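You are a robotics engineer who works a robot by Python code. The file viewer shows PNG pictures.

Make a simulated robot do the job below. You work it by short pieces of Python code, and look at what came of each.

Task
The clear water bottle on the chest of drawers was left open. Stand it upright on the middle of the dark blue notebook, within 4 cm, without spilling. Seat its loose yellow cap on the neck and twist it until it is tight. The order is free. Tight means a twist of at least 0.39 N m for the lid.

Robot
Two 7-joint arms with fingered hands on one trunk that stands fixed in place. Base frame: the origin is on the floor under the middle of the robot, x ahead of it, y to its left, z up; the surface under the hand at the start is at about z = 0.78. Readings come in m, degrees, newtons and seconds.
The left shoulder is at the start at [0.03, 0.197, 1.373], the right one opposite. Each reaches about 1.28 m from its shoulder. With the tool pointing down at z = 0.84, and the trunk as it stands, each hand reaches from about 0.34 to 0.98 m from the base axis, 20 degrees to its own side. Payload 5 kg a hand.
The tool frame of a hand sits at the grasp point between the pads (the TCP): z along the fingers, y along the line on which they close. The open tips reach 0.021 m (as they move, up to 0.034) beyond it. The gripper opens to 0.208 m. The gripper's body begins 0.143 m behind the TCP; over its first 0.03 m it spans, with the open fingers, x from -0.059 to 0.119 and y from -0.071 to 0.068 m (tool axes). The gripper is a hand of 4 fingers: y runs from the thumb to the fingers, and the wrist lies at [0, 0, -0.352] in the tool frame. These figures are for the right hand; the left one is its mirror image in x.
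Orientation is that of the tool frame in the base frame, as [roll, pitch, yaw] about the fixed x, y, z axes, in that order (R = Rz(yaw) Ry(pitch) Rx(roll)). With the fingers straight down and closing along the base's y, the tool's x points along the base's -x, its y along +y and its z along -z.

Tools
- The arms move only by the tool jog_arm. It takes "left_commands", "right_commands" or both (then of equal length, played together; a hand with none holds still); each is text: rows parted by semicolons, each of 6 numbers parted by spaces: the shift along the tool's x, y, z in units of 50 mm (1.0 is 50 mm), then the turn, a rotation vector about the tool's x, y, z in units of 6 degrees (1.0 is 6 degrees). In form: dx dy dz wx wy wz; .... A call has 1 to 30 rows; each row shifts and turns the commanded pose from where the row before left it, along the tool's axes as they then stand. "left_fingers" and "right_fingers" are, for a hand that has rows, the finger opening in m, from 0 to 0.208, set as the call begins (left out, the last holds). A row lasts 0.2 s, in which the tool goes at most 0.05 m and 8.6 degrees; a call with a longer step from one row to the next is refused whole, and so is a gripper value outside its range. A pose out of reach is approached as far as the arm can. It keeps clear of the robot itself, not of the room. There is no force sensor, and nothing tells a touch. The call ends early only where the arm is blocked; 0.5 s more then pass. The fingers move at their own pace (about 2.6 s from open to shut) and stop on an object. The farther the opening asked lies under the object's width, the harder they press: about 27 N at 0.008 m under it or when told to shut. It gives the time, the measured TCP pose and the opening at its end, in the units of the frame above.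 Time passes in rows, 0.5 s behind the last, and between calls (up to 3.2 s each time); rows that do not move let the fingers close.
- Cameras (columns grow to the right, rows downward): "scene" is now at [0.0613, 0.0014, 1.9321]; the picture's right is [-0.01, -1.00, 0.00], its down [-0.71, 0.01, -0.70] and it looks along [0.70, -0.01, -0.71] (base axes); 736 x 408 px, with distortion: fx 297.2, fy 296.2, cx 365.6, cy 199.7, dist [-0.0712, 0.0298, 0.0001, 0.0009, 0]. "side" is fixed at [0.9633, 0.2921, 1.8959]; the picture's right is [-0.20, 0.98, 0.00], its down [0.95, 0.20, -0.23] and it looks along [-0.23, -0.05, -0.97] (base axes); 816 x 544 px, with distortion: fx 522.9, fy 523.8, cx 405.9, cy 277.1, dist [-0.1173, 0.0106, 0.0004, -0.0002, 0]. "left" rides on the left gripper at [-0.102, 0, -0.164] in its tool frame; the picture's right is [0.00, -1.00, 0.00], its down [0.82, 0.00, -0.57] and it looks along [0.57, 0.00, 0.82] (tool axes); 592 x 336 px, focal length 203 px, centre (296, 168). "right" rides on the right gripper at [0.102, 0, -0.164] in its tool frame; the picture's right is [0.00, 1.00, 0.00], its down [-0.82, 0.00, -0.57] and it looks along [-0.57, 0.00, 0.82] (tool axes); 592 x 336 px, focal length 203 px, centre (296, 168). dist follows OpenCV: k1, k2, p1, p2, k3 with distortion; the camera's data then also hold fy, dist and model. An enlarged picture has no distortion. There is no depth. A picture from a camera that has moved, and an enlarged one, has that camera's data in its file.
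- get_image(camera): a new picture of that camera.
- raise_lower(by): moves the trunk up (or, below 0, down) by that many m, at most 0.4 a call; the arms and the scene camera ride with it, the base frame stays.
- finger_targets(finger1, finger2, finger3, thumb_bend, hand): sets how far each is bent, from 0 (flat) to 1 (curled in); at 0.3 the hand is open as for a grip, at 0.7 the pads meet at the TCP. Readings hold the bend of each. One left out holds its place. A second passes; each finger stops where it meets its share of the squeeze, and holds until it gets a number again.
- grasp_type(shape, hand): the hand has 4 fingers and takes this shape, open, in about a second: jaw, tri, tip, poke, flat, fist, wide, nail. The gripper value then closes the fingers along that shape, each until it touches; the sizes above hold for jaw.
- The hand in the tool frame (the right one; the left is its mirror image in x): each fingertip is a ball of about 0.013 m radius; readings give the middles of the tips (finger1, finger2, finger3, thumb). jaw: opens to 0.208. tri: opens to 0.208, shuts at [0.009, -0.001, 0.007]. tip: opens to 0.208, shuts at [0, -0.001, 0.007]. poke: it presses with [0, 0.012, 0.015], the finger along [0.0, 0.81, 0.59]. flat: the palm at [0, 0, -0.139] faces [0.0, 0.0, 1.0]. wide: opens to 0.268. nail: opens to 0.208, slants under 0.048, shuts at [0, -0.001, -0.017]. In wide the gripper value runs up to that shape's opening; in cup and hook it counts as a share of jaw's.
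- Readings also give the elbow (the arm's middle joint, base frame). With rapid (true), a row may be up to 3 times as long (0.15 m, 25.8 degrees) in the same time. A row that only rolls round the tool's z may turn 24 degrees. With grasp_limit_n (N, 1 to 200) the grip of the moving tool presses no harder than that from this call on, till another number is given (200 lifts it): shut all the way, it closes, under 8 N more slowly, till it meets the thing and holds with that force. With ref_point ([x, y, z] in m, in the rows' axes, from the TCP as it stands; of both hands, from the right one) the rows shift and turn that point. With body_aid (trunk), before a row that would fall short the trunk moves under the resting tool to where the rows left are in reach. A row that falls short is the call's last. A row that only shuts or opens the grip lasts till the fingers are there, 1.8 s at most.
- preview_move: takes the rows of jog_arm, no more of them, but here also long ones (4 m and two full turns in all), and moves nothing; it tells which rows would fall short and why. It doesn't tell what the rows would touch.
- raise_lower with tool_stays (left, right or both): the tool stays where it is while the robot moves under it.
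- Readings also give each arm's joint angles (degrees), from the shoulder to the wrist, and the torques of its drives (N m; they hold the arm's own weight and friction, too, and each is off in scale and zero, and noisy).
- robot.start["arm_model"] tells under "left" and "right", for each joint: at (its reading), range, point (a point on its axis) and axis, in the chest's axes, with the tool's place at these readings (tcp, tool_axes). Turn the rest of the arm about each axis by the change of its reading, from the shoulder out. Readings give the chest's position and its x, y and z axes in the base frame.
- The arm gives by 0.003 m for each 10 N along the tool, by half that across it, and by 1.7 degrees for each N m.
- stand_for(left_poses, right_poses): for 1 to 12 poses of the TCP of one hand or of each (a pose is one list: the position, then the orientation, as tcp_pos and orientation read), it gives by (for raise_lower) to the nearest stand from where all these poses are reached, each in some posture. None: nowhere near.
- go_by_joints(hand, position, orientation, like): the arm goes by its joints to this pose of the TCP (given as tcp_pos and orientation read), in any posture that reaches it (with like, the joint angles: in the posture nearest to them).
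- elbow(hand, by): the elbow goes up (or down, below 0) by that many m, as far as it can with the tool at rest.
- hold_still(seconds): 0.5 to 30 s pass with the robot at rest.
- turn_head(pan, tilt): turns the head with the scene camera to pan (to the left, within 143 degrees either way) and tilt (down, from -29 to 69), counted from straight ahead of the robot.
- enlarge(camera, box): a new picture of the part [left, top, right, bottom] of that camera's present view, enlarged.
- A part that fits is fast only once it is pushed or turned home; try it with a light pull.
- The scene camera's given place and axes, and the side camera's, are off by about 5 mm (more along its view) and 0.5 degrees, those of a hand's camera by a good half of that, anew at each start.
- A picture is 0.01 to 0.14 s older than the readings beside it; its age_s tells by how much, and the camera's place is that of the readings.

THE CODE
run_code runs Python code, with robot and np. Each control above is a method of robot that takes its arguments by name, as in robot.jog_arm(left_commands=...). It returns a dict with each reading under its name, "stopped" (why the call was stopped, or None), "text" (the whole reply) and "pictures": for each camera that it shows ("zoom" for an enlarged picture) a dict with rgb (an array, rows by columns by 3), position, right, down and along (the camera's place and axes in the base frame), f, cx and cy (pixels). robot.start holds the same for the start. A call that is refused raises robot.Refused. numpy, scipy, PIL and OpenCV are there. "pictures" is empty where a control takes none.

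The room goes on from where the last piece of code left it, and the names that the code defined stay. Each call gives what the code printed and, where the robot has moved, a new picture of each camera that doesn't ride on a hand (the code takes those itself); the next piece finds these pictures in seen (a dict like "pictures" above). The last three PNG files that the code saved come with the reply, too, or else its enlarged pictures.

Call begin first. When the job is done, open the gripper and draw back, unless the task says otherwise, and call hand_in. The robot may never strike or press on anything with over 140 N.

Request:
begin()

```text
The code runs in /workdir/runs/start0.
time_s: 0.0
left_tcp_pos: [0.5471, 0.4547, 1.1587]
left_orientation: [-179.8, 0.0, 180.0]
left_finger_gap: 0.2078
left_shape: jaw
left_bend: [0.3, 0.3, 0.3, 0.3]
left_fingertips: [[-0.0376, 0.1172, 0.0075], [0.0009, 0.1168, 0.0083], [0.0369, 0.1173, 0.0075], [0.0, -0.1198, 0.0061]]
left_joint angles: [10.5, 15.3, -11.9, 111.5, -21.1, 47.6, 81.7]
left_joint torques: [-8.41, -30.93, 6.44, -18.44, 0.04, -0.21, 0.1]
left_elbow: [0.1934, 0.3881, 1.781]
right_tcp_pos: [0.7506, -0.0724, 1.1257]
right_orientation: [-179.9, 0.1, -180.0]
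right_finger_gap: 0.2078
right_shape: jaw
right_bend: [0.3, 0.3, 0.3, 0.3]
right_fingertips: [[0.0367, 0.1161, 0.0086], [-0.0002, 0.1155, 0.009], [-0.0371, 0.1161, 0.009], [0.0002, -0.1195, 0.0057]]
right_joint angles: [-4.1, 44.9, 12.3, 85.9, -33.3, 59.3, -57.1]
right_joint torques: [-17.51, -49.87, 10.7, -17.91, 0.46, -0.15, -0.07]
right_elbow: [0.3989, -0.2704, 1.677]
trunk travel left (down, up): [-0.225, 0.265]
chest position: [0.0044, 0.0023, 1.3708]
chest axes: [[1.0, 0.0, -0.0039], [0.0, 1.0, -0.0012], [0.0039, 0.0012, 1.0]]
head pan, tilt: [-0.7, 45.1]
at 0 s; pictures: scene, side
```

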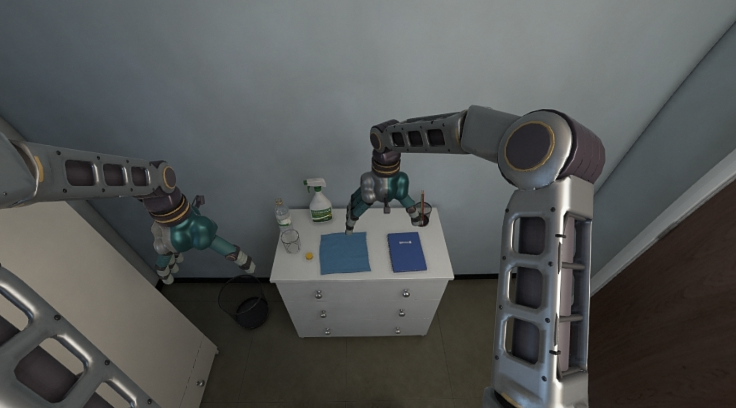

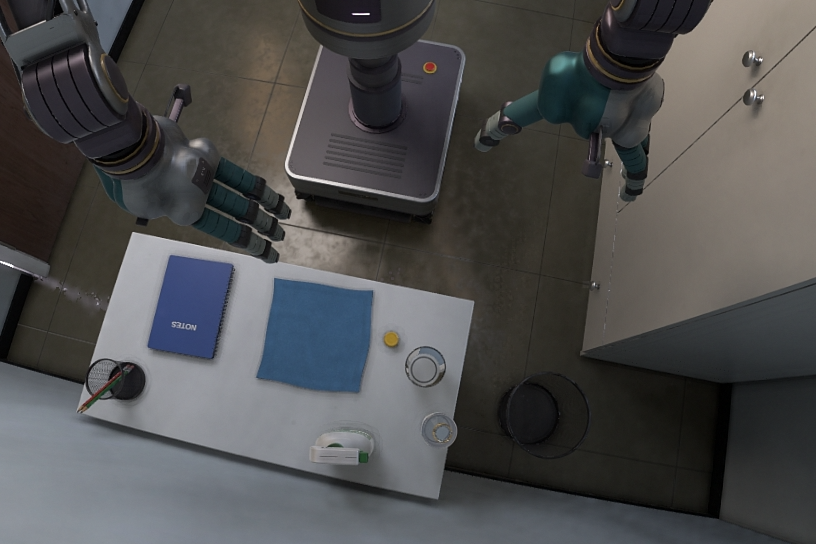

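```python
import numpy as np, cv2, json
from PIL import Image
print(robot.start.keys())
for k,v in robot.start['pictures'].items():
    print(k,{a:b for a,b in v.items() if a!='rgb'})
print(robot.start['arm_model'])
z1=robot.enlarge(camera='scene',box=[250,160,350,290])
z2=robot.enlarge(camera='side',box=[360,310,480,470])
z3=robot.enlarge(camera='scene',box=[250,160,470,300])
for i,z in enumerate([z1,z2,z3]):
    p=z['pictures']['zoom']
    print({a:b for a,b in p.items() if a!='rgb'}, p['rgb'].shape)
    Image.fromarray(p['rgb']).save(f'z{i}.png')
```

```text
dict_keys(['stopped', 'text', 'time_s', 'left_tcp_pos', 'left_orientation', 'left_finger_gap', 'left_shape', 'left_bend', 'left_fingertips', 'left_joint angles', 'left_joint torques', 'left_elbow', 'right_tcp_pos', 'right_orientation', 'right_finger_gap', 'right_shape', 'right_bend', 'right_fingertips', 'right_joint angles', 'right_joint torques', 'right_elbow', 'trunk travel left (down, up)', 'chest position', 'chest axes', 'head pan, tilt', 'pictures', 'arm_model'])
scene {'position': array([6.1300e-02, 1.4000e-03, 1.9321e+00]), 'right': array([-0.0115, -0.9999,  0.0013]), 'down': array([-0.7111,  0.0073, -0.703 ]), 'along': array([ 0.703 , -0.009 , -0.7112]), 'f': 297.2, 'cx': 365.6, 'cy': 199.7, 'fy': 296.2, 'dist': array([-0.0712,  0.0298,  0.0001,  0.0009,  0.    ]), 'model': 'radial', 'age_s': 0.089}
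right {'position': array([ 0.6478, -0.0709,  1.2904]), 'right': array([ 0.0072,  1.    , -0.0028]), 'down': array([ 0.8209, -0.0043,  0.571 ]), 'along': array([ 0.571 , -0.0064, -0.8209]), 'f': 203.3, 'cx': 296.0, 'cy': 168.0, 'age_s': 0.094}
left {'position': array([0.6499, 0.456 , 1.324 ]), 'right': array([ 3.8e-03, -1.0e+00,  9.0e-04]), 'down': array([-0.82  , -0.0026,  0.5723]), 'along': array([-0.5723, -0.0029, -0.82  ]), 'f': 203.3, 'cx': 296.0, 'cy': 168.0, 'age_s': 0.101}
side {'position': array([0.9633, 0.2921, 1.8959]), 'right': array([-0.201 ,  0.9796,  0.    ]), 'down': array([ 0.9524,  0.1954, -0.2339]), 'along': array([-0.2292, -0.047 , -0.9723]), 'f': 522.9, 'cx': 405.9, 'cy': 277.1, 'fy': 523.8, 'dist': array([-0.1173,  0.0106,  0.0004, -0.0002,  0.    ]), 'model': 'radial', 'age_s': 0.076}
{'left': {'at': [10.48, 15.34, -11.86, 111.5, -21.06, 47.65, 81.74], 'range': [[-129.0, 129.0], [-84.0, 118.0], [-147.0, 147.0], [2.0, 147.0], [-164.0, 164.0], [-115.0, 115.0], [-172.0, 172.0]], 'point': [[0.0253, 0.1344, -0.1652], [0.0246, 0.1952, 0.0021], [0.0615, 0.249, 0.1299], [0.1859, 0.3858, 0.4124], [0.3142, 0.4202, 0.3478], [0.5352, 0.4523, 0.1471], [0.5357, 0.4524, 0.0771]], 'axis': [[-0.0037, 0.3418, 0.9398], [-0.1806, 0.9241, -0.3368], [-0.2567, -0.3748, -0.8909], [-0.3719, 0.8891, -0.2669], [-0.7359, -0.1071, 0.6686], [-0.1438, 0.9896, 0.0004], [-0.0068, -0.0014, 1.0]], 'slides': [False, False, False, False, False, False, False], 'tcp': [0.5376, 0.4528, -0.2051], 'tool_axes': [[-1.0, 0.0, -0.0068], [0.0, 1.0, 0.0014], [0.0068, 0.0014, -1.0]]}, 'right': {'at': [-4.08, 44.87, 12.31, 85.89, -33.32, 59.35, -57.09], 'range': [[-129.0, 129.0], [-84.0, 118.0], [-147.0, 147.0], [2.0, 147.0], [-164.0, 164.0], [-115.0, 115.0], [-172.0, 172.0]], 'point': [[0.0253, -0.1373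, -0.1656], [0.0246, -0.1986, 0.0016], [0.1252, -0.2268, 0.1], [0.3892, -0.2718, 0.3056], [0.5198, -0.2157, 0.2656], [0.7379, -0.0752, 0.1143], [0.7384, -0.0751, 0.0443]], 'axis': [[0.0037, 0.344, -0.939], [-0.0725, 0.9366, 0.3429], [0.701, -0.1967, 0.6855], [-0.2221, 0.8532, 0.472], [0.7262, 0.4678, -0.5038], [-0.543, 0.8397, -0.003], [0.0075, 0.0012, -1.0]], 'slides': [False, False, False, False, False, False, False], 'tcp': [0.7405, -0.0748, -0.2378], 'tool_axes': [[-1.0, 0.0003, -0.0075], [0.0003, 1.0, 0.0012], [0.0075, 0.0012, -1.0]]}}
{'position': array([6.1300e-02, 1.4000e-03, 1.9321e+00]), 'right': array([-0.0115, -0.9999,  0.0013]), 'down': array([-0.7111,  0.0073, -0.703 ]), 'along': array([ 0.703 , -0.009 , -0.7112]), 'f': 918.6, 'cx': 573.9, 'cy': 124.7, 'age_s': 0.089} (410, 736, 3)
{'position': array([0.9633, 0.2921, 1.8959]), 'right': array([-0.201 ,  0.9796,  0.    ]), 'down': array([ 0.9524,  0.1954, -0.2339]), 'along': array([-0.2292, -0.047 , -0.9723]), 'f': 1735.3, 'cx': 360.1, 'cy': -109.1, 'age_s': 0.076} (542, 816, 3)
{'position': array([6.1300e-02, 1.4000e-03, 1.9321e+00]), 'right': array([-0.0115, -0.9999,  0.0013]), 'down': array([-0.7111,  0.0073, -0.703 ]), 'along': array([ 0.703 , -0.009 , -0.7112]), 'f': 852.3, 'cx': 384.9, 'cy': 115.7, 'age_s': 0.089} (410, 736, 3)
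at 0 s; pictures: z0.png, z1.png, z2.png
```

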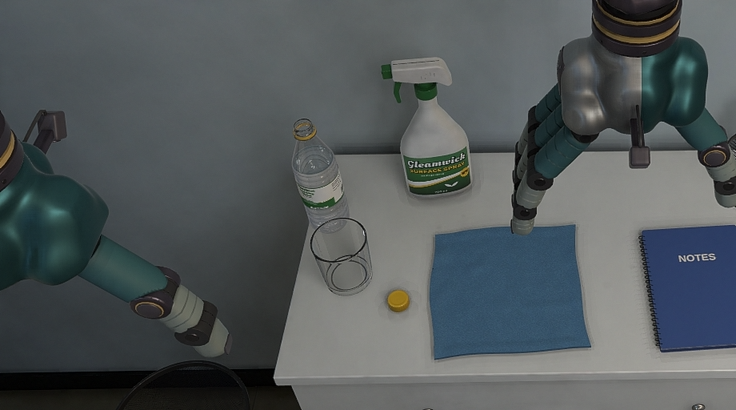

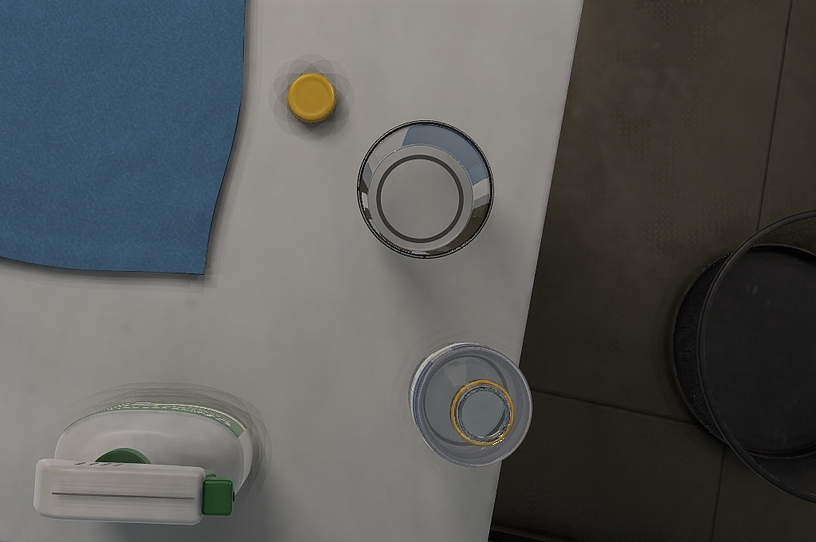

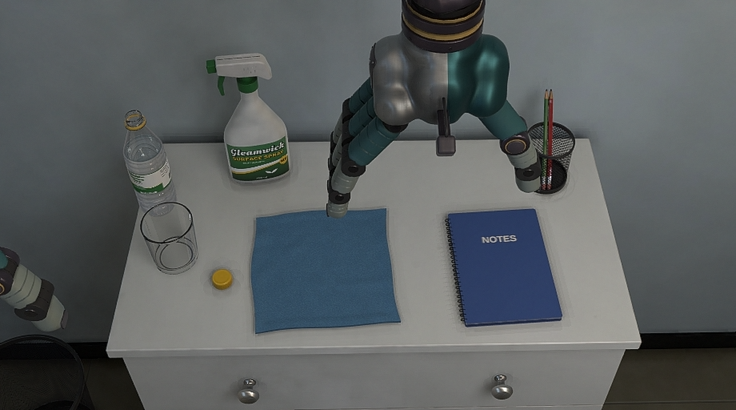

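```python
from scipy.spatial.transform import Rotation as Rot
def ray(p,u,v):
    fx=p['f']; fy=p.get('fy',fx)
    if 'dist' in p and p['dist'] is not None:
        K=np.array([[fx,0,p['cx']],[0,fy,p['cy']],[0,0,1]])
        x,y=cv2.undistortPoints(np.array([[[u,v]]],float),K,np.array(p['dist']))[0,0]
    else:
        x=(u-p['cx'])/fx;y=(v-p['cy'])/fy
    d=x*np.array(p['right'])+y*np.array(p['down'])+np.array(p['along'])
    return np.array(p['position']),d/np.linalg.norm(d)
def onz(p,u,v,z):
    o,d=ray(p,u,v); return o+d*(z-o[2])/d[2]
def tri(*rs):
    A=np.zeros((3,3));b=np.zeros(3)
    for o,d in rs:
        M=np.eye(3)-np.outer(d,d);A+=M;b+=M@o
    x=np.linalg.solve(A,b)
    return x,[round(float(np.linalg.norm(np.cross(x-o,d))),4) for o,d in rs]
def proj(p,X):
    X=np.asarray(X,float)-p['position']
    x=X@p['right']/(X@p['along']);y=X@p['down']/(X@p['along'])
    if 'dist' in p and p['dist'] is not None:
        k1,k2,p1,p2,k3=p['dist'];r2=x*x+y*y;s=1+k1*r2+k2*r2**2+k3*r2**3
        x,y=x*s+2*p1*x*y+p2*(r2+2*x*x),y*s+p1*(r2+2*y*y)+2*p2*x*y
    return np.array([p['cx']+p['f']*x,p['cy']+p.get('fy',p['f'])*y])
def zoom(cam,box,name=None):
    p=robot.enlarge(camera=cam,box=[int(b) for b in box])['pictures']['zoom']
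    if name: Image.fromarray(p['rgb']).save(name)
    return p
np.set_printoptions(precision=4,suppress=True)
A=z1['pictures']['zoom'];B=z2['pictures']['zoom'];C=z3['pictures']['zoom']
print('cap',tri(ray(A,398,298),ray(B,311,97)))
print('neck top',tri(ray(A,303,125),ray(B,485,414)))
print('glass top',tri(ray(A,339,240),ray(B,426,189)))
print('glass bot',tri(ray(A,349,274),ray(B,420,198)))
S=robot.start['pictures']['side']
for a,b in [((107,348),(474,301)),((641,340),(133,232)),((590,138),(77,412)),((447,213),(213,358)),((535,208),(148,347)),((562,317),(169,255)),((465,323),(234,264)),((255,333),(373,290)),((400,322),(274,279))]:
    print(tri(ray(C,*a),ray(S,*b)))
a=zoom('scene',[255,192,325,270],'z0.png')
b=zoom('side',[120,240,260,370],'z1.png')
c=zoom('scene',[375,225,440,278],'z2.png')
```

```text
cap (array([0.8383, 0.2429, 0.7877]), [0.0083, 0.0083])
neck top (array([0.9984, 0.3717, 0.9897]), [0.0084, 0.0084])
glass top (array([0.8862, 0.3239, 0.8653]), [0.0081, 0.0081])
glass bot (array([0.8863, 0.3236, 0.7814]), [0.0084, 0.0084])
(array([0.7193, 0.4018, 0.7765]), [0.0078, 0.0078])
(array([ 0.7217, -0.3979,  0.782 ]), [0.0045, 0.0045])
(array([ 1.1383, -0.3964,  0.7843]), [0.0053, 0.0053])
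(array([ 0.9572, -0.1209,  0.7951]), [0.0064, 0.0064])
(array([ 0.9662, -0.2703,  0.7953]), [0.0058, 0.0058])
(array([ 0.7582, -0.2856,  0.7917]), [0.0077, 0.0077])
(array([ 0.7486, -0.1348,  0.7906]), [0.0056, 0.0056])
(array([0.7406, 0.1815, 0.781 ]), [0.0082, 0.0082])
(array([ 0.7602, -0.039 ,  0.7776]), [0.0083, 0.0083])
at 0 s; pictures: z0.png, z1.png, z2.png
```

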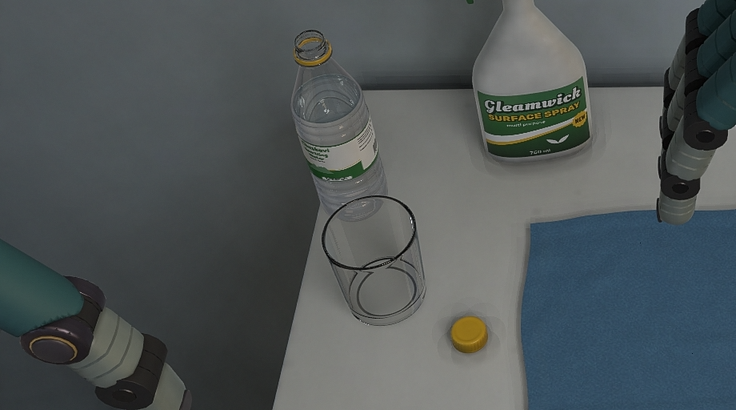

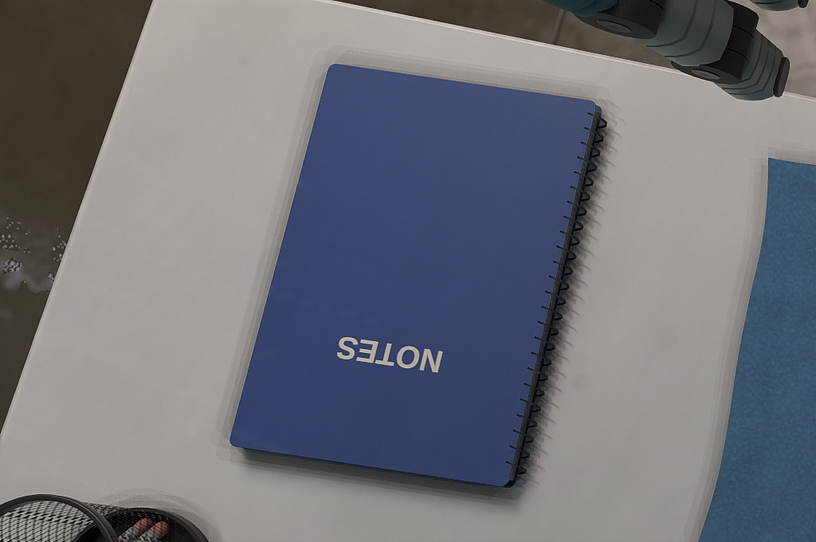

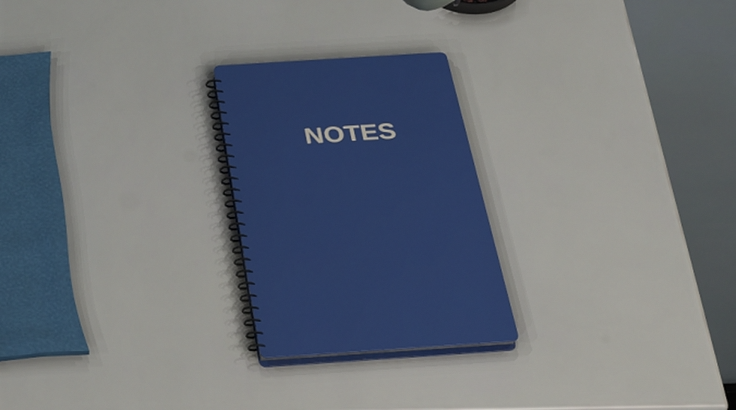

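```python
last=robot.start
def upd(r):
    global last
    last=r
    if r.get('stopped'): print('STOPPED:',r['stopped'])
    return r
def Rm(o): return Rot.from_euler('xyz',o,degrees=True).as_matrix()
def eul(R): return Rot.from_matrix(R).as_euler('xyz',degrees=True).tolist()
def pose(h,r=None):
    r=r or last
    return np.array(r[h+'_tcp_pos'],float),Rm(r[h+'_orientation'])
def rows_between(p0,R0,p1,R1,step=0.03,astep=6,smooth=True,nmin=1):
    d=np.linalg.norm(p1-p0); rv=Rot.from_matrix(R0.T@R1).as_rotvec(); a=np.degrees(np.linalg.norm(rv))
    k=1.5 if smooth else 1
    n=max(nmin,int(np.ceil(k*max(d/step,a/astep))))
    s=np.linspace(0,1,n+1)
    if smooth: s=3*s**2-2*s**3
    P=[(p0+(p1-p0)*t,R0@Rot.from_rotvec(rv*t).as_matrix()) for t in s]
    return path_rows(P)
def path_rows(P):
    rows=[]
    for (pa,Ra),(pb,Rb) in zip(P[:-1],P[1:]):
        rows.append(np.r_[Ra.T@(pb-pa)/0.05,np.degrees(Rot.from_matrix(Ra.T@Rb).as_rotvec())/6])
    return rows
def txt(rows): return '; '.join(' '.join(f'{x:.5f}' for x in r) for r in rows)
def play(h,rows,fingers=None,**kw):
    for i in range(0,len(rows),30):
        a={h+'_commands':txt(rows[i:i+30])}
        if fingers is not None and i==0: a[h+'_fingers']=fingers
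        r=upd(robot.jog_arm(**a,**kw))
        if r.get('stopped'): break
    return r
def move(h,p=None,R=None,step=0.04,astep=7.5,fingers=None,smooth=True,**kw):
    p0,R0=pose(h)
    p=p0 if p is None else np.array(p,float); R=R0 if R is None else R
    r=play(h,rows_between(p0,R0,p,R,step,astep,smooth),fingers,**kw)
    st(h); return r
def st(h):
    print(h,last[h+'_tcp_pos'],last[h+'_orientation'],'gap',last[h+'_finger_gap'],'q',last[h+'_joint angles'],'elb',last[h+'_elbow'],'t',last['time_s'])
def prev(h,poses):
    P=[pose(h)]+[(np.array(p,float),R) for p,R in poses]
    print(robot.preview_move(**{h+'_commands':txt(path_rows(P))})['text'])
def Rz(a): return Rot.from_euler('z',a,degrees=True).as_matrix()
def Ry(a): return Rot.from_euler('y',a,degrees=True).as_matrix()
RD=np.diag([-1.,1,-1])
def down(yaw): return Rz(yaw)@RD
def side_L(yaw,pitch): return Rz(yaw)@Ry(-(90-pitch))@RD   # pitch = degrees below horizontal
def pic(cam,name=None,scale=1):
    p=robot.get_image(camera=cam)['pictures'][cam]
    if name:
        im=Image.fromarray(p['rgb'])
        if scale!=1: im=im.resize((int(im.width*scale),int(im.height*scale)),Image.LANCZOS)
        im.save(name)
    return p
print(side_L(0,0))
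print('wardrobe',onz(S,583,354,0),onz(S,605,160,0))
SC=robot.start['pictures']['scene']
print('wardrobe',onz(SC,217,347,0),onz(SC,200,405,0),'wall',onz(SC,200,283,0),onz(SC,480,280,0))
print('spray',tri(ray(A,386,72),ray(B,218,497)),tri(ray(A,450,66),ray(B,38,490)))
for yaw,pitch in [(-30,10),(-45,10),(-45,0),(-60,10)]:
    print(yaw,pitch,robot.stand_for(left_poses=[[0.998,0.37,0.89]+eul(side_L(yaw,pitch)),[0.998,0.37,1.05]+eul(side_L(yaw,pitch)),[0.857,-0.203,0.90]+eul(side_L(-50,pitch))],right_poses=[[0.857,-0.203,1.0]+eul(down(0))])['text'])
print(robot.stand_for(right_poses=[[0.838,0.243,0.79]+eul(down(0))])['text'])
print(robot.stand_for(left_poses=[[0.838,0.243,0.79]+eul(down(0))])['text'])
```

```text
[[-0.  0.  1.]
 [ 0.  1.  0.]
 [-1.  0. -0.]]
wardrobe [0.669  0.8934 0.    ] [-0.1218  0.8914  0.    ]
wardrobe [0.6818 0.9216 0.    ] [0.3723 0.9163 0.    ] wall [1.1268 1.1948 0.    ] [ 1.1365 -0.8474  0.    ]
spray (array([1.0577, 0.2527, 1.0393]), [0.009, 0.009]) (array([1.0734, 0.1654, 1.0353]), [0.0054, 0.0054])
-30 10 by: -0.1
-45 10 by: None
solution.py:74: UserWarning: Gimbal lock detected. Setting third angle to zero since it is not possible to uniquely determine all angles.
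-45 0 by: None
-60 10 by: None
by: None
by: -0.2
at 0 s; pictures: scene, side
```

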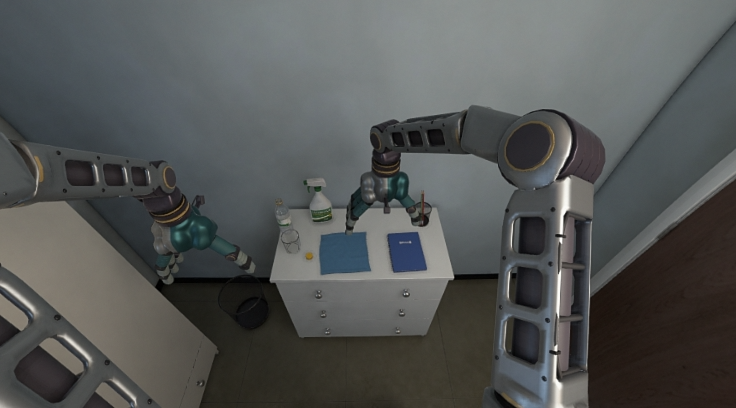

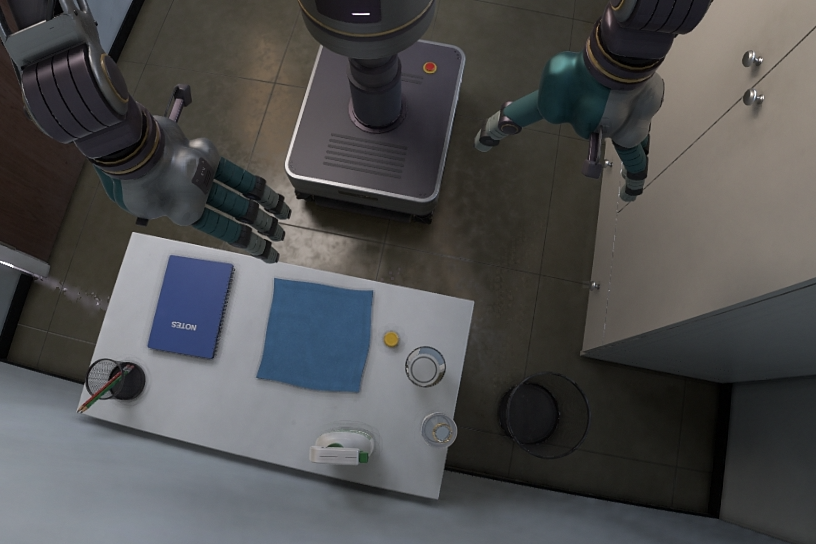

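```python
Z=[np.zeros(6)]
def grip(h,w,n=2,**kw):
    r=upd(robot.jog_arm(**{h+'_commands':txt(Z*n),h+'_fingers':w},**kw))
    print(h,'gap',r[h+'_finger_gap'],'bend',r[h+'_bend'],'tips',r[h+'_fingertips']); return r
r=upd(robot.grasp_type(shape='tri',hand='left')); print(r['left_fingertips'],r['left_bend'])
for w in [0.06,0.03,0.02]: grip('left',w,4)
p=pic('left','z0.png',1.5)
zoom('scene',[120,170,270,300],'z1.png')
zoom('side',[480,20,700,220],'z2.png')
```

```text
[[-0.0376, 0.1172, 0.0075], [0.0009, 0.1168, 0.0083], [0.0371, 0.1623, -0.0186], [0.0, -0.1198, 0.0061]] [0.3, 0.3, 0.0, 0.3]
left gap 0.0595 bend [0.59, 0.59, 0.0, 0.58] tips [[-0.0374, 0.0418, 0.0081], [0.0001, 0.0416, 0.0078], [0.0371, 0.1635, -0.0196], [0.0004, -0.0453, 0.0061]]
left gap 0.03 bend [0.64, 0.64, 0.0, 0.64] tips [[-0.0377, 0.0274, 0.0079], [0.0002, 0.0275, 0.008], [0.0371, 0.1635, -0.0196], [-0.0003, -0.0301, 0.0062]]
left gap 0.0198 bend [0.66, 0.66, 0.0, 0.66] tips [[-0.0365, 0.0231, 0.0079], [0.0013, 0.0231, 0.0076], [0.037, 0.1627, -0.0189], [0.0004, -0.0256, 0.0059]]
at 9 s; pictures: scene, side, z0.png, z1.png, z2.png
```

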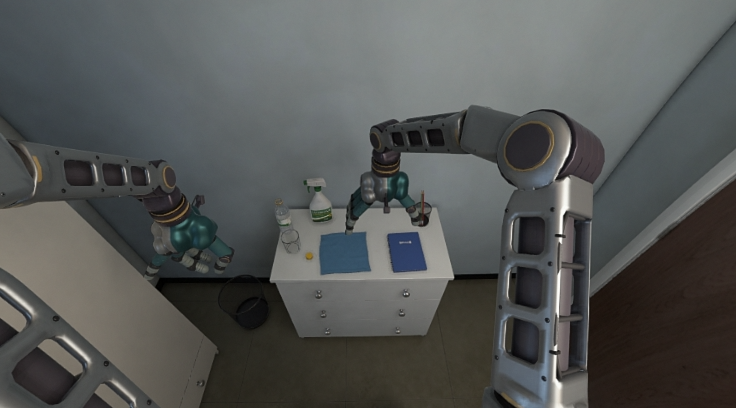

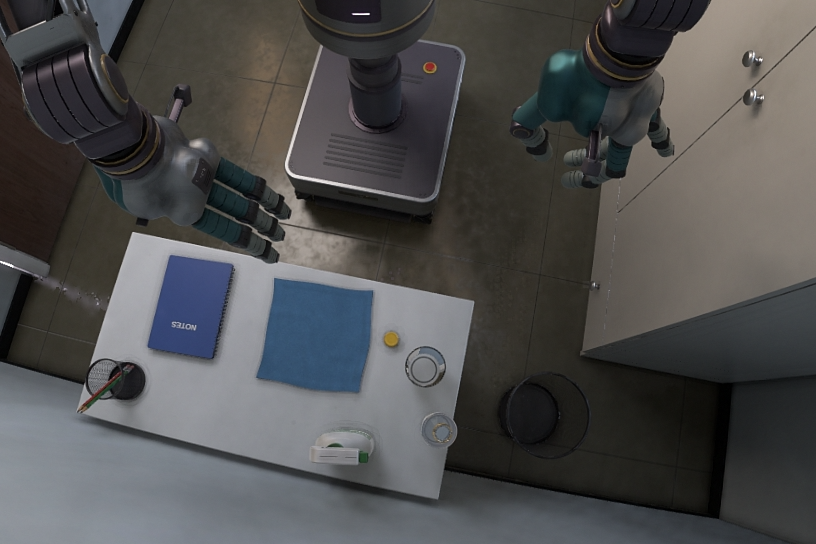

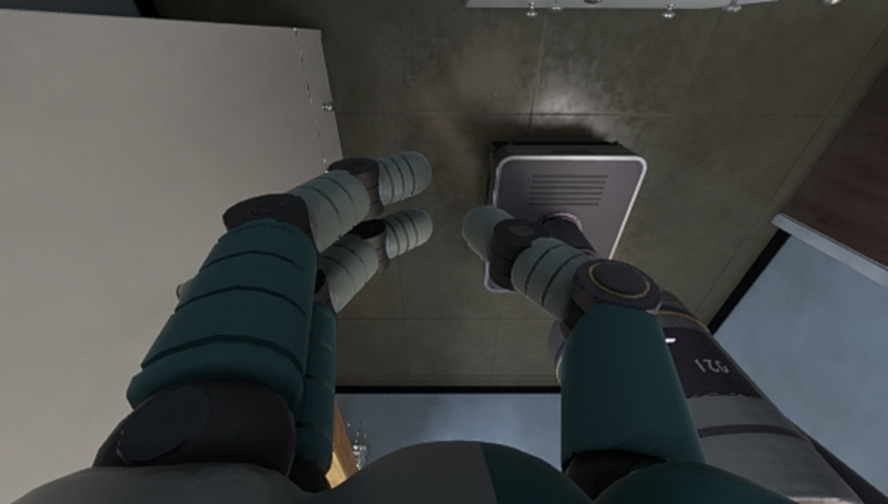

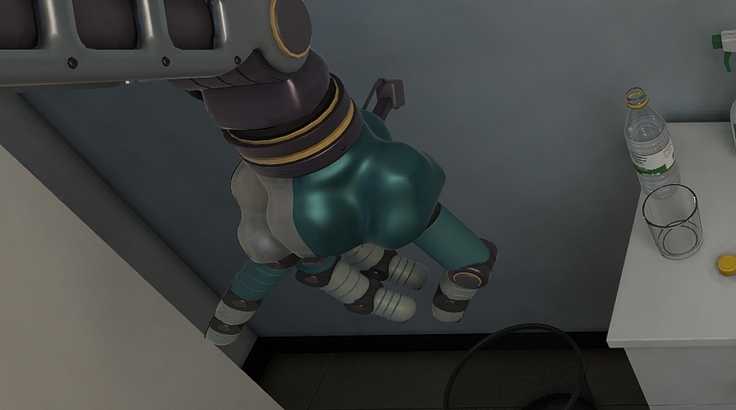

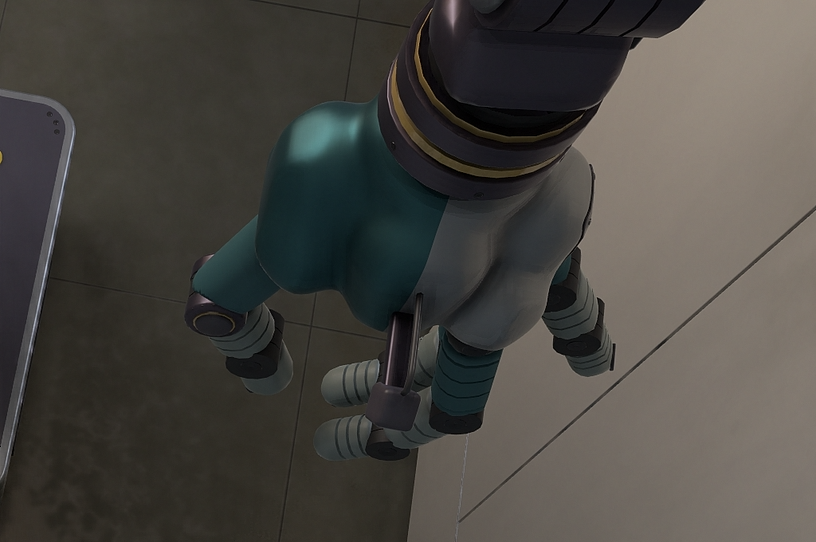

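```python
print(onz(S,25,290,0),onz(S,2,345,0),onz(S,48,270,0),onz(S,110,70,0))
r=upd(robot.grasp_type(shape='tip',hand='left')); print(r['left_fingertips'],r['left_bend'])
move('right',[0.60,-0.42,1.15],down(0),fingers=0.1)
r=upd(robot.raise_lower(by=-0.2,tool_stays='both')); st('left'); st('right'); print(r['chest position'],r['trunk travel left (down, up)'])
prev('left',[([0.838,0.243,1.0],down(55)),([0.838,0.243,0.80],down(55)),([0.838,0.243,0.9],down(55)),([0.80,-0.085,0.9],down(0)),([0.80,-0.085,0.8],down(0))])
```

```text
[ 0.8716 -1.2713  0.    ] [ 1.101  -1.2938  0.    ] [ 0.7735 -1.1992  0.    ] [-0.1413 -1.268  -0.    ]
[[-0.0365, 0.1509, -0.0095], [0.0001, 0.1161, 0.0091], [0.0374, 0.1649, -0.02], [0.0005, -0.1132, 0.0083]] [0.08, 0.31, 0.0, 0.33]
right [0.5967, -0.4225, 1.1507] [-179.9, 0.1, -180.0] gap 0.1003 q [23.8, 20.7, 9.1, 106.5, -29.5, 51.2, -87.1] elb [0.2247, -0.417, 1.749] t 14.0
left [0.5447, 0.4535, 1.162] [-179.8, 0.0, 180.0] gap 0.2075 q [5.6, 5.2, -8.5, 98.2, -19.5, 72.5, 81.1] elb [0.1158, 0.3713, 1.6112] t 17.6
right [0.5971, -0.4221, 1.1511] [-179.9, 0.1, -180.0] gap 0.1003 q [21.3, 11.2, 13.6, 93.8, -23.5, 73.6, -91.6] elb [0.1578, -0.394, 1.5899] t 17.6
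[0.0039, 0.0003, 1.171] [-0.025, 0.465]
every row is in reach
left fingertips at the last pose, as now bent (base frame): [[0.838, 0.078, 0.814], [0.801, 0.033, 0.789], [0.764, 0.082, 0.818], [0.801, -0.203, 0.791]]
at 18 s; pictures: scene, side
```

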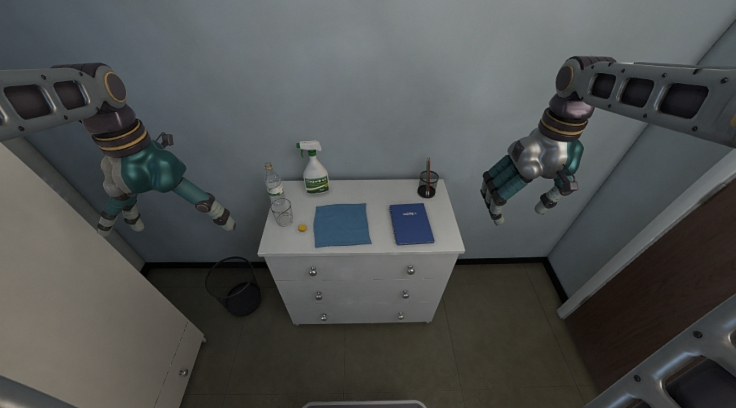

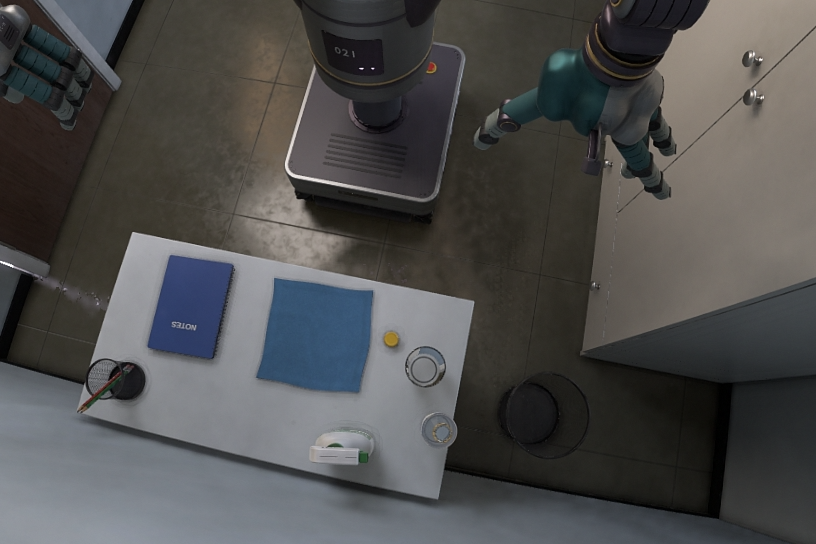

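```python
REF_scene=zoom('scene',[250,130,470,260],'ref_scene.png')
REF_side=pic('side')
E1=zoom('scene',[250,155,330,240],'z0.png')
move('left',[0.80,0.243,1.10],down(59),fingers=0.06)
move('left',[0.838,0.243,0.95],down(59))
L1=pic('left','z1.png',1.5); print({a:b for a,b in L1.items() if a!='rgb'}); print(last['left_fingertips'])
print(proj(L1,[0.838,0.243,0.795])*1.5)
```

```text
left [0.8014, 0.2436, 1.097] [179.7, 0.3, -121.3] gap 0.0602 q [-11.2, 38.7, -12.7, 66.3, -12.9, 76.3, 153.1] elb [0.3571, 0.2655, 1.5189] t 21.3
left [0.8366, 0.244, 0.9506] [-180.0, 0.0, -120.7] gap 0.0601 q [-6.8, 48.1, -12.4, 67.5, -11.9, 64.8, 152.8] elb [0.4131, 0.2604, 1.4553] t 23.0
{'position': array([0.8873, 0.3317, 1.1146]), 'right': array([ 0.8616, -0.5076, -0.0005]), 'down': array([-0.4164, -0.7073,  0.5712]), 'along': array([-0.2903, -0.4919, -0.8208]), 'f': 203.3, 'cx': 296.0, 'cy': 168.0, 'age_s': 0.076}
[[-0.0371, 0.1592, -0.0152], [0.0006, 0.043, 0.008], [0.0368, 0.1635, -0.021], [-0.0005, -0.0461, 0.0064]]
[446.5775 157.4603]
at 23 s; pictures: scene, side, ref_scene.png, z0.png, z1.png
```

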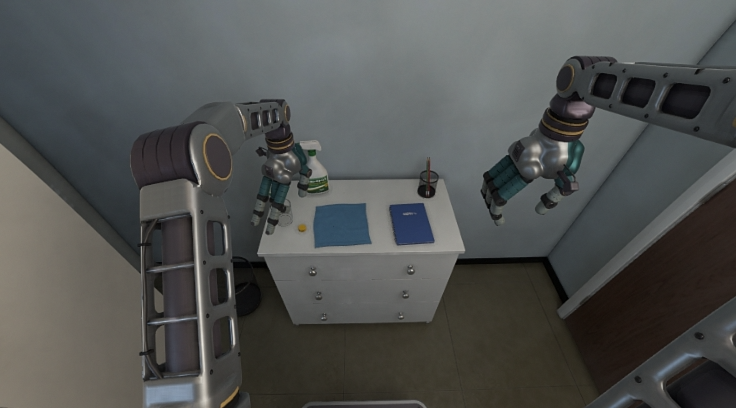

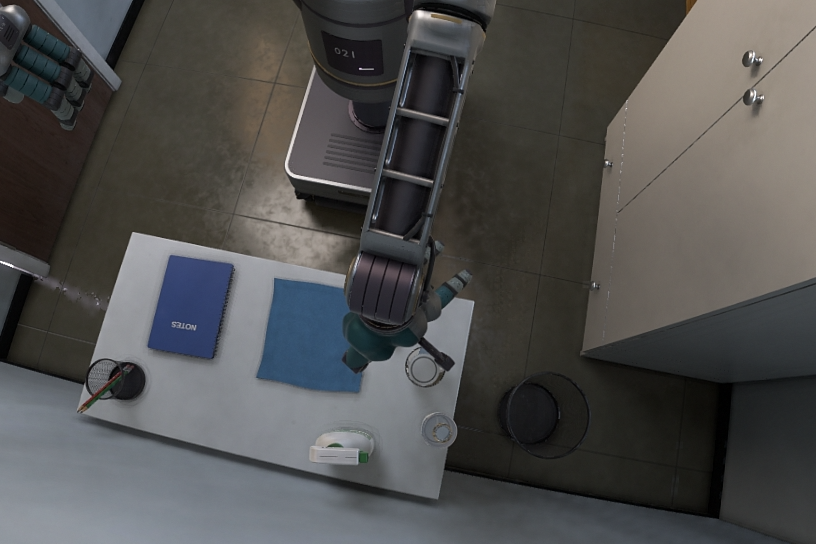

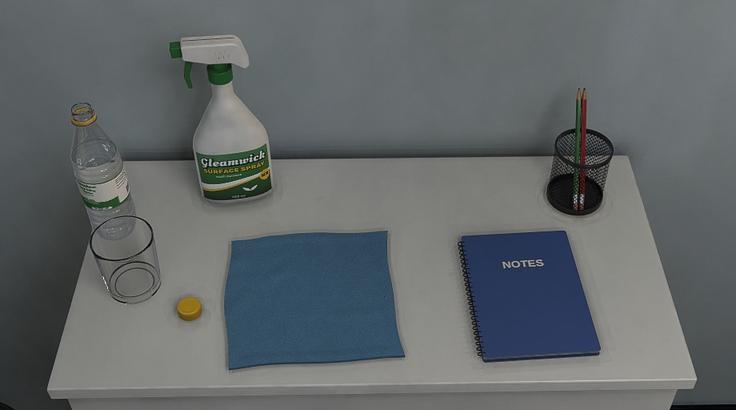

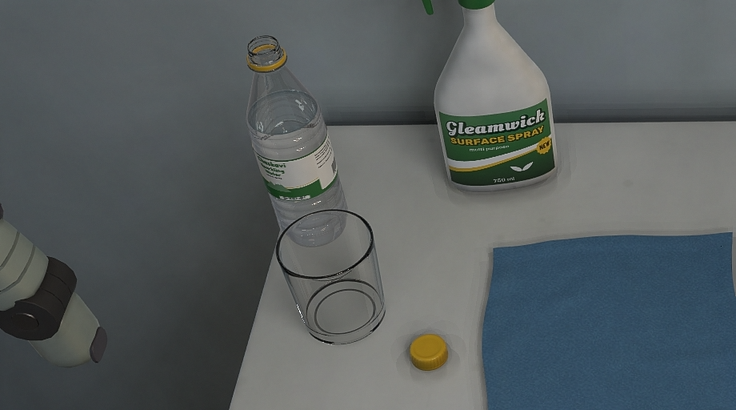

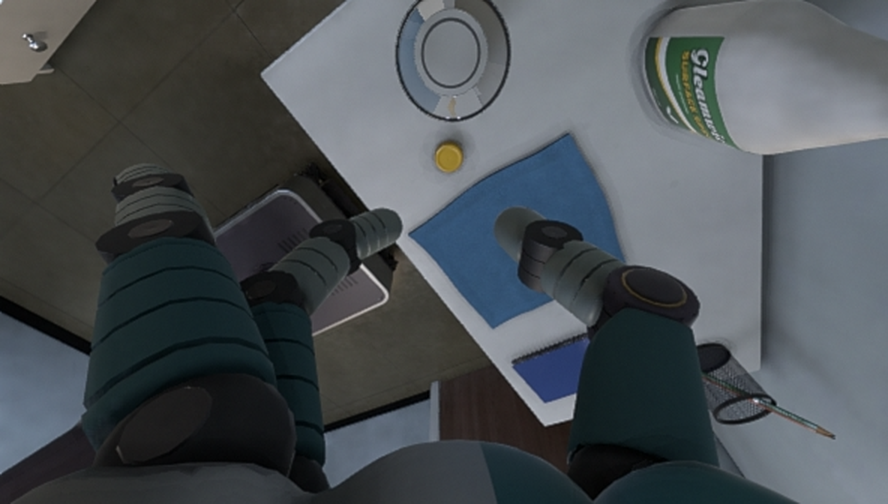

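```python
def yellow(p,minarea=200):
    hsv=cv2.cvtColor(p['rgb'],cv2.COLOR_RGB2HSV)
    m=((hsv[...,0]>=15)&(hsv[...,0]<=32)&(hsv[...,1]>130)&(hsv[...,2]>50)).astype(np.uint8)
    m=cv2.morphologyEx(m,cv2.MORPH_CLOSE,np.ones((5,5),np.uint8))
    n,l,s,c=cv2.connectedComponentsWithStats(m)
    return [(s[i].tolist(),c[i].round(1).tolist(),(l==i)) for i in np.argsort(-s[:,4]) if i>0 and s[i,4]>minarea]
def zoomat(cam,X,half,name=None):
    p=pic(cam); u,v=proj(p,X); H,W=p['rgb'].shape[:2]
    hw=half; hh=half*H/W
    u=min(max(u,hw),W-hw); v=min(max(v,hh),H-hh)
    return zoom(cam,[u-hw,v-hh,u+hw,v+hh],name)
capX=[0.838,0.243,0.788]
c1=zoomat('left',capX,50,'z0.png'); y=yellow(c1); print([k[:2] for k in y],c1['f'])
move('left',[0.838,0.243,0.86],down(59))
c2=zoomat('left',capX,50,'z1.png'); y2=yellow(c2); print([k[:2] for k in y2],c2['f'])
print(tri(ray(c1,*y[0][1]),ray(c2,*y2[0][1])))
print(onz(c1,*y[0][1],0.788),onz(c2,*y2[0][1],0.788))
L2=pic('left','z2.png',1.5)
```

```text
[([255, 116, 110, 121, 10136], [309.7, 177.8])] 1203.6
left [0.8381, 0.2431, 0.8616] [-179.9, 0.1, -120.7] gap 0.0601 q [-4.5, 52.8, -11.7, 69.8, -12.7, 57.2, 153.5] elb [0.4364, 0.2644, 1.4187] t 24.9
[([250, 103, 142, 151, 16306], [320.2, 179.3])] 1203.6
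(array([0.8404, 0.2403, 0.79  ]), [0.0009, 0.0009])
[0.8394 0.2402 0.788 ] [0.8407 0.2391 0.788 ]
at 25 s; pictures: scene, side, z0.png, z1.png, z2.png
```

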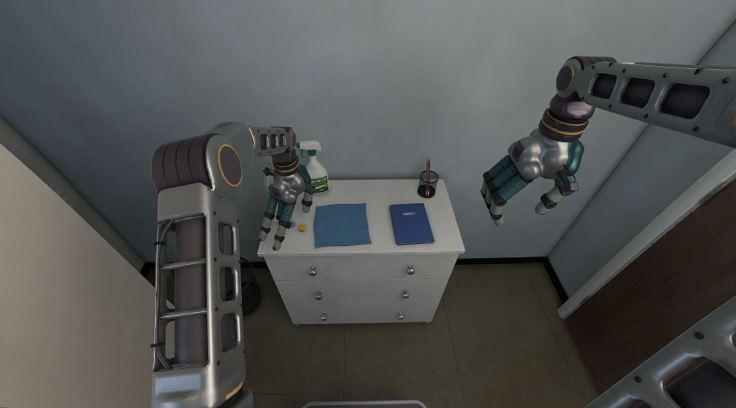

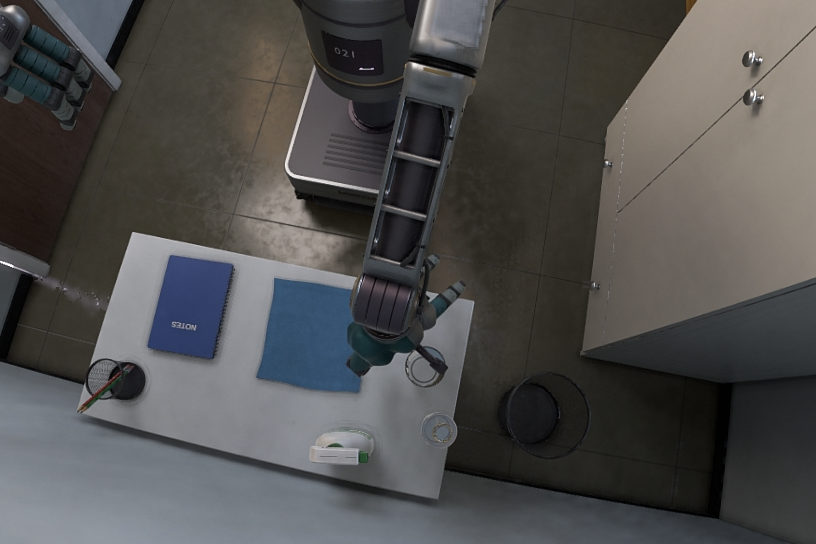

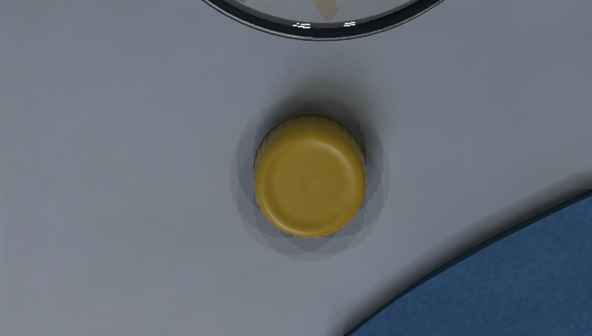

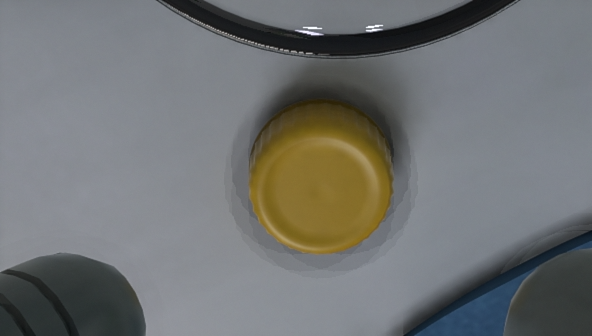

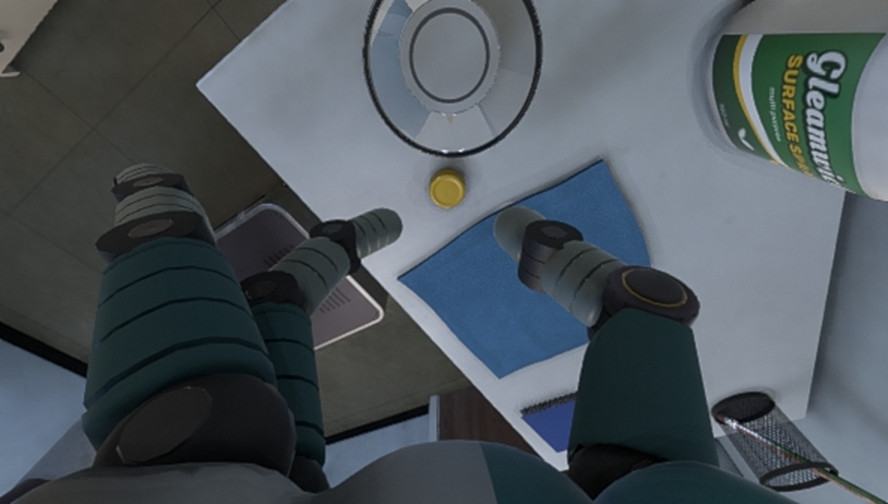

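```python
move('left',[0.8404,0.240,0.93],down(59))
r=upd(robot.grasp_type(shape='nail',hand='left')); print(r['left_fingertips'],r['left_bend'])
for w in [0.06,0.048,0.04,0.03]: grip('left',w,1)
pic('left','z0.png',1.5)
s1=zoomat('scene',[0.84,0.25,0.86],61,'z1.png')
s2=zoomat('scene',[0.84,0.25,0.79],20)
y=yellow(s2); print([k[:2] for k in y],s2['f'])
u,v=y[0][1]; u=int(u);v=int(v)
Image.fromarray(s2['rgb'][v-50:v+50,u-70:u+70]).resize((840,600),Image.BICUBIC).save('z2.png')
print(ray(s2,u,v))
```

```text
left [0.8416, 0.239, 0.9307] [-179.9, 0.1, -121.1] gap 0.0601 q [-6.4, 49.7, -12.2, 67.2, -12.1, 63.3, 152.7] elb [0.4203, 0.2596, 1.4445] t 26.0
[[-0.0371, 0.1592, -0.0152], [-0.0002, 0.1152, 0.0089], [0.0368, 0.1635, -0.021], [-0.0002, -0.1159, 0.0074]] [0.02, 0.31, 0.0, 0.33]
left gap 0.0584 bend [0.02, 0.63, 0.03, 0.53] tips [[-0.0375, 0.1601, -0.0155], [0.0005, 0.0371, -0.0056], [0.0375, 0.157, -0.0131], [-0.0006, -0.0422, -0.0049]]
left gap 0.0479 bend [0.01, 0.66, 0.01, 0.51] tips [[-0.0375, 0.1601, -0.0155], [0.0, 0.0369, -0.0165], [0.0366, 0.1596, -0.0164], [-0.0002, -0.0386, -0.0187]]
left gap 0.038 bend [0.02, 0.68, 0.04, 0.52] tips [[-0.0376, 0.1588, -0.015], [-0.0007, 0.0322, -0.016], [0.0369, 0.1561, -0.0118], [0.0002, -0.0356, -0.0184]]
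left gap 0.0278 bend [0.05, 0.7, 0.0, 0.55] tips [[-0.0364, 0.155, -0.0111], [0.0002, 0.0272, -0.0148], [0.0374, 0.1643, -0.0194], [0.0002, -0.0298, -0.0177]]
[([312, 181, 120, 115, 10922], [371.2, 237.9])] 4429.4
(array([ 0.061 , -0.0022,  1.7314]), array([ 0.6196,  0.2023, -0.7584]))
at 35 s; pictures: scene, side, z0.png, z1.png, z2.png
```

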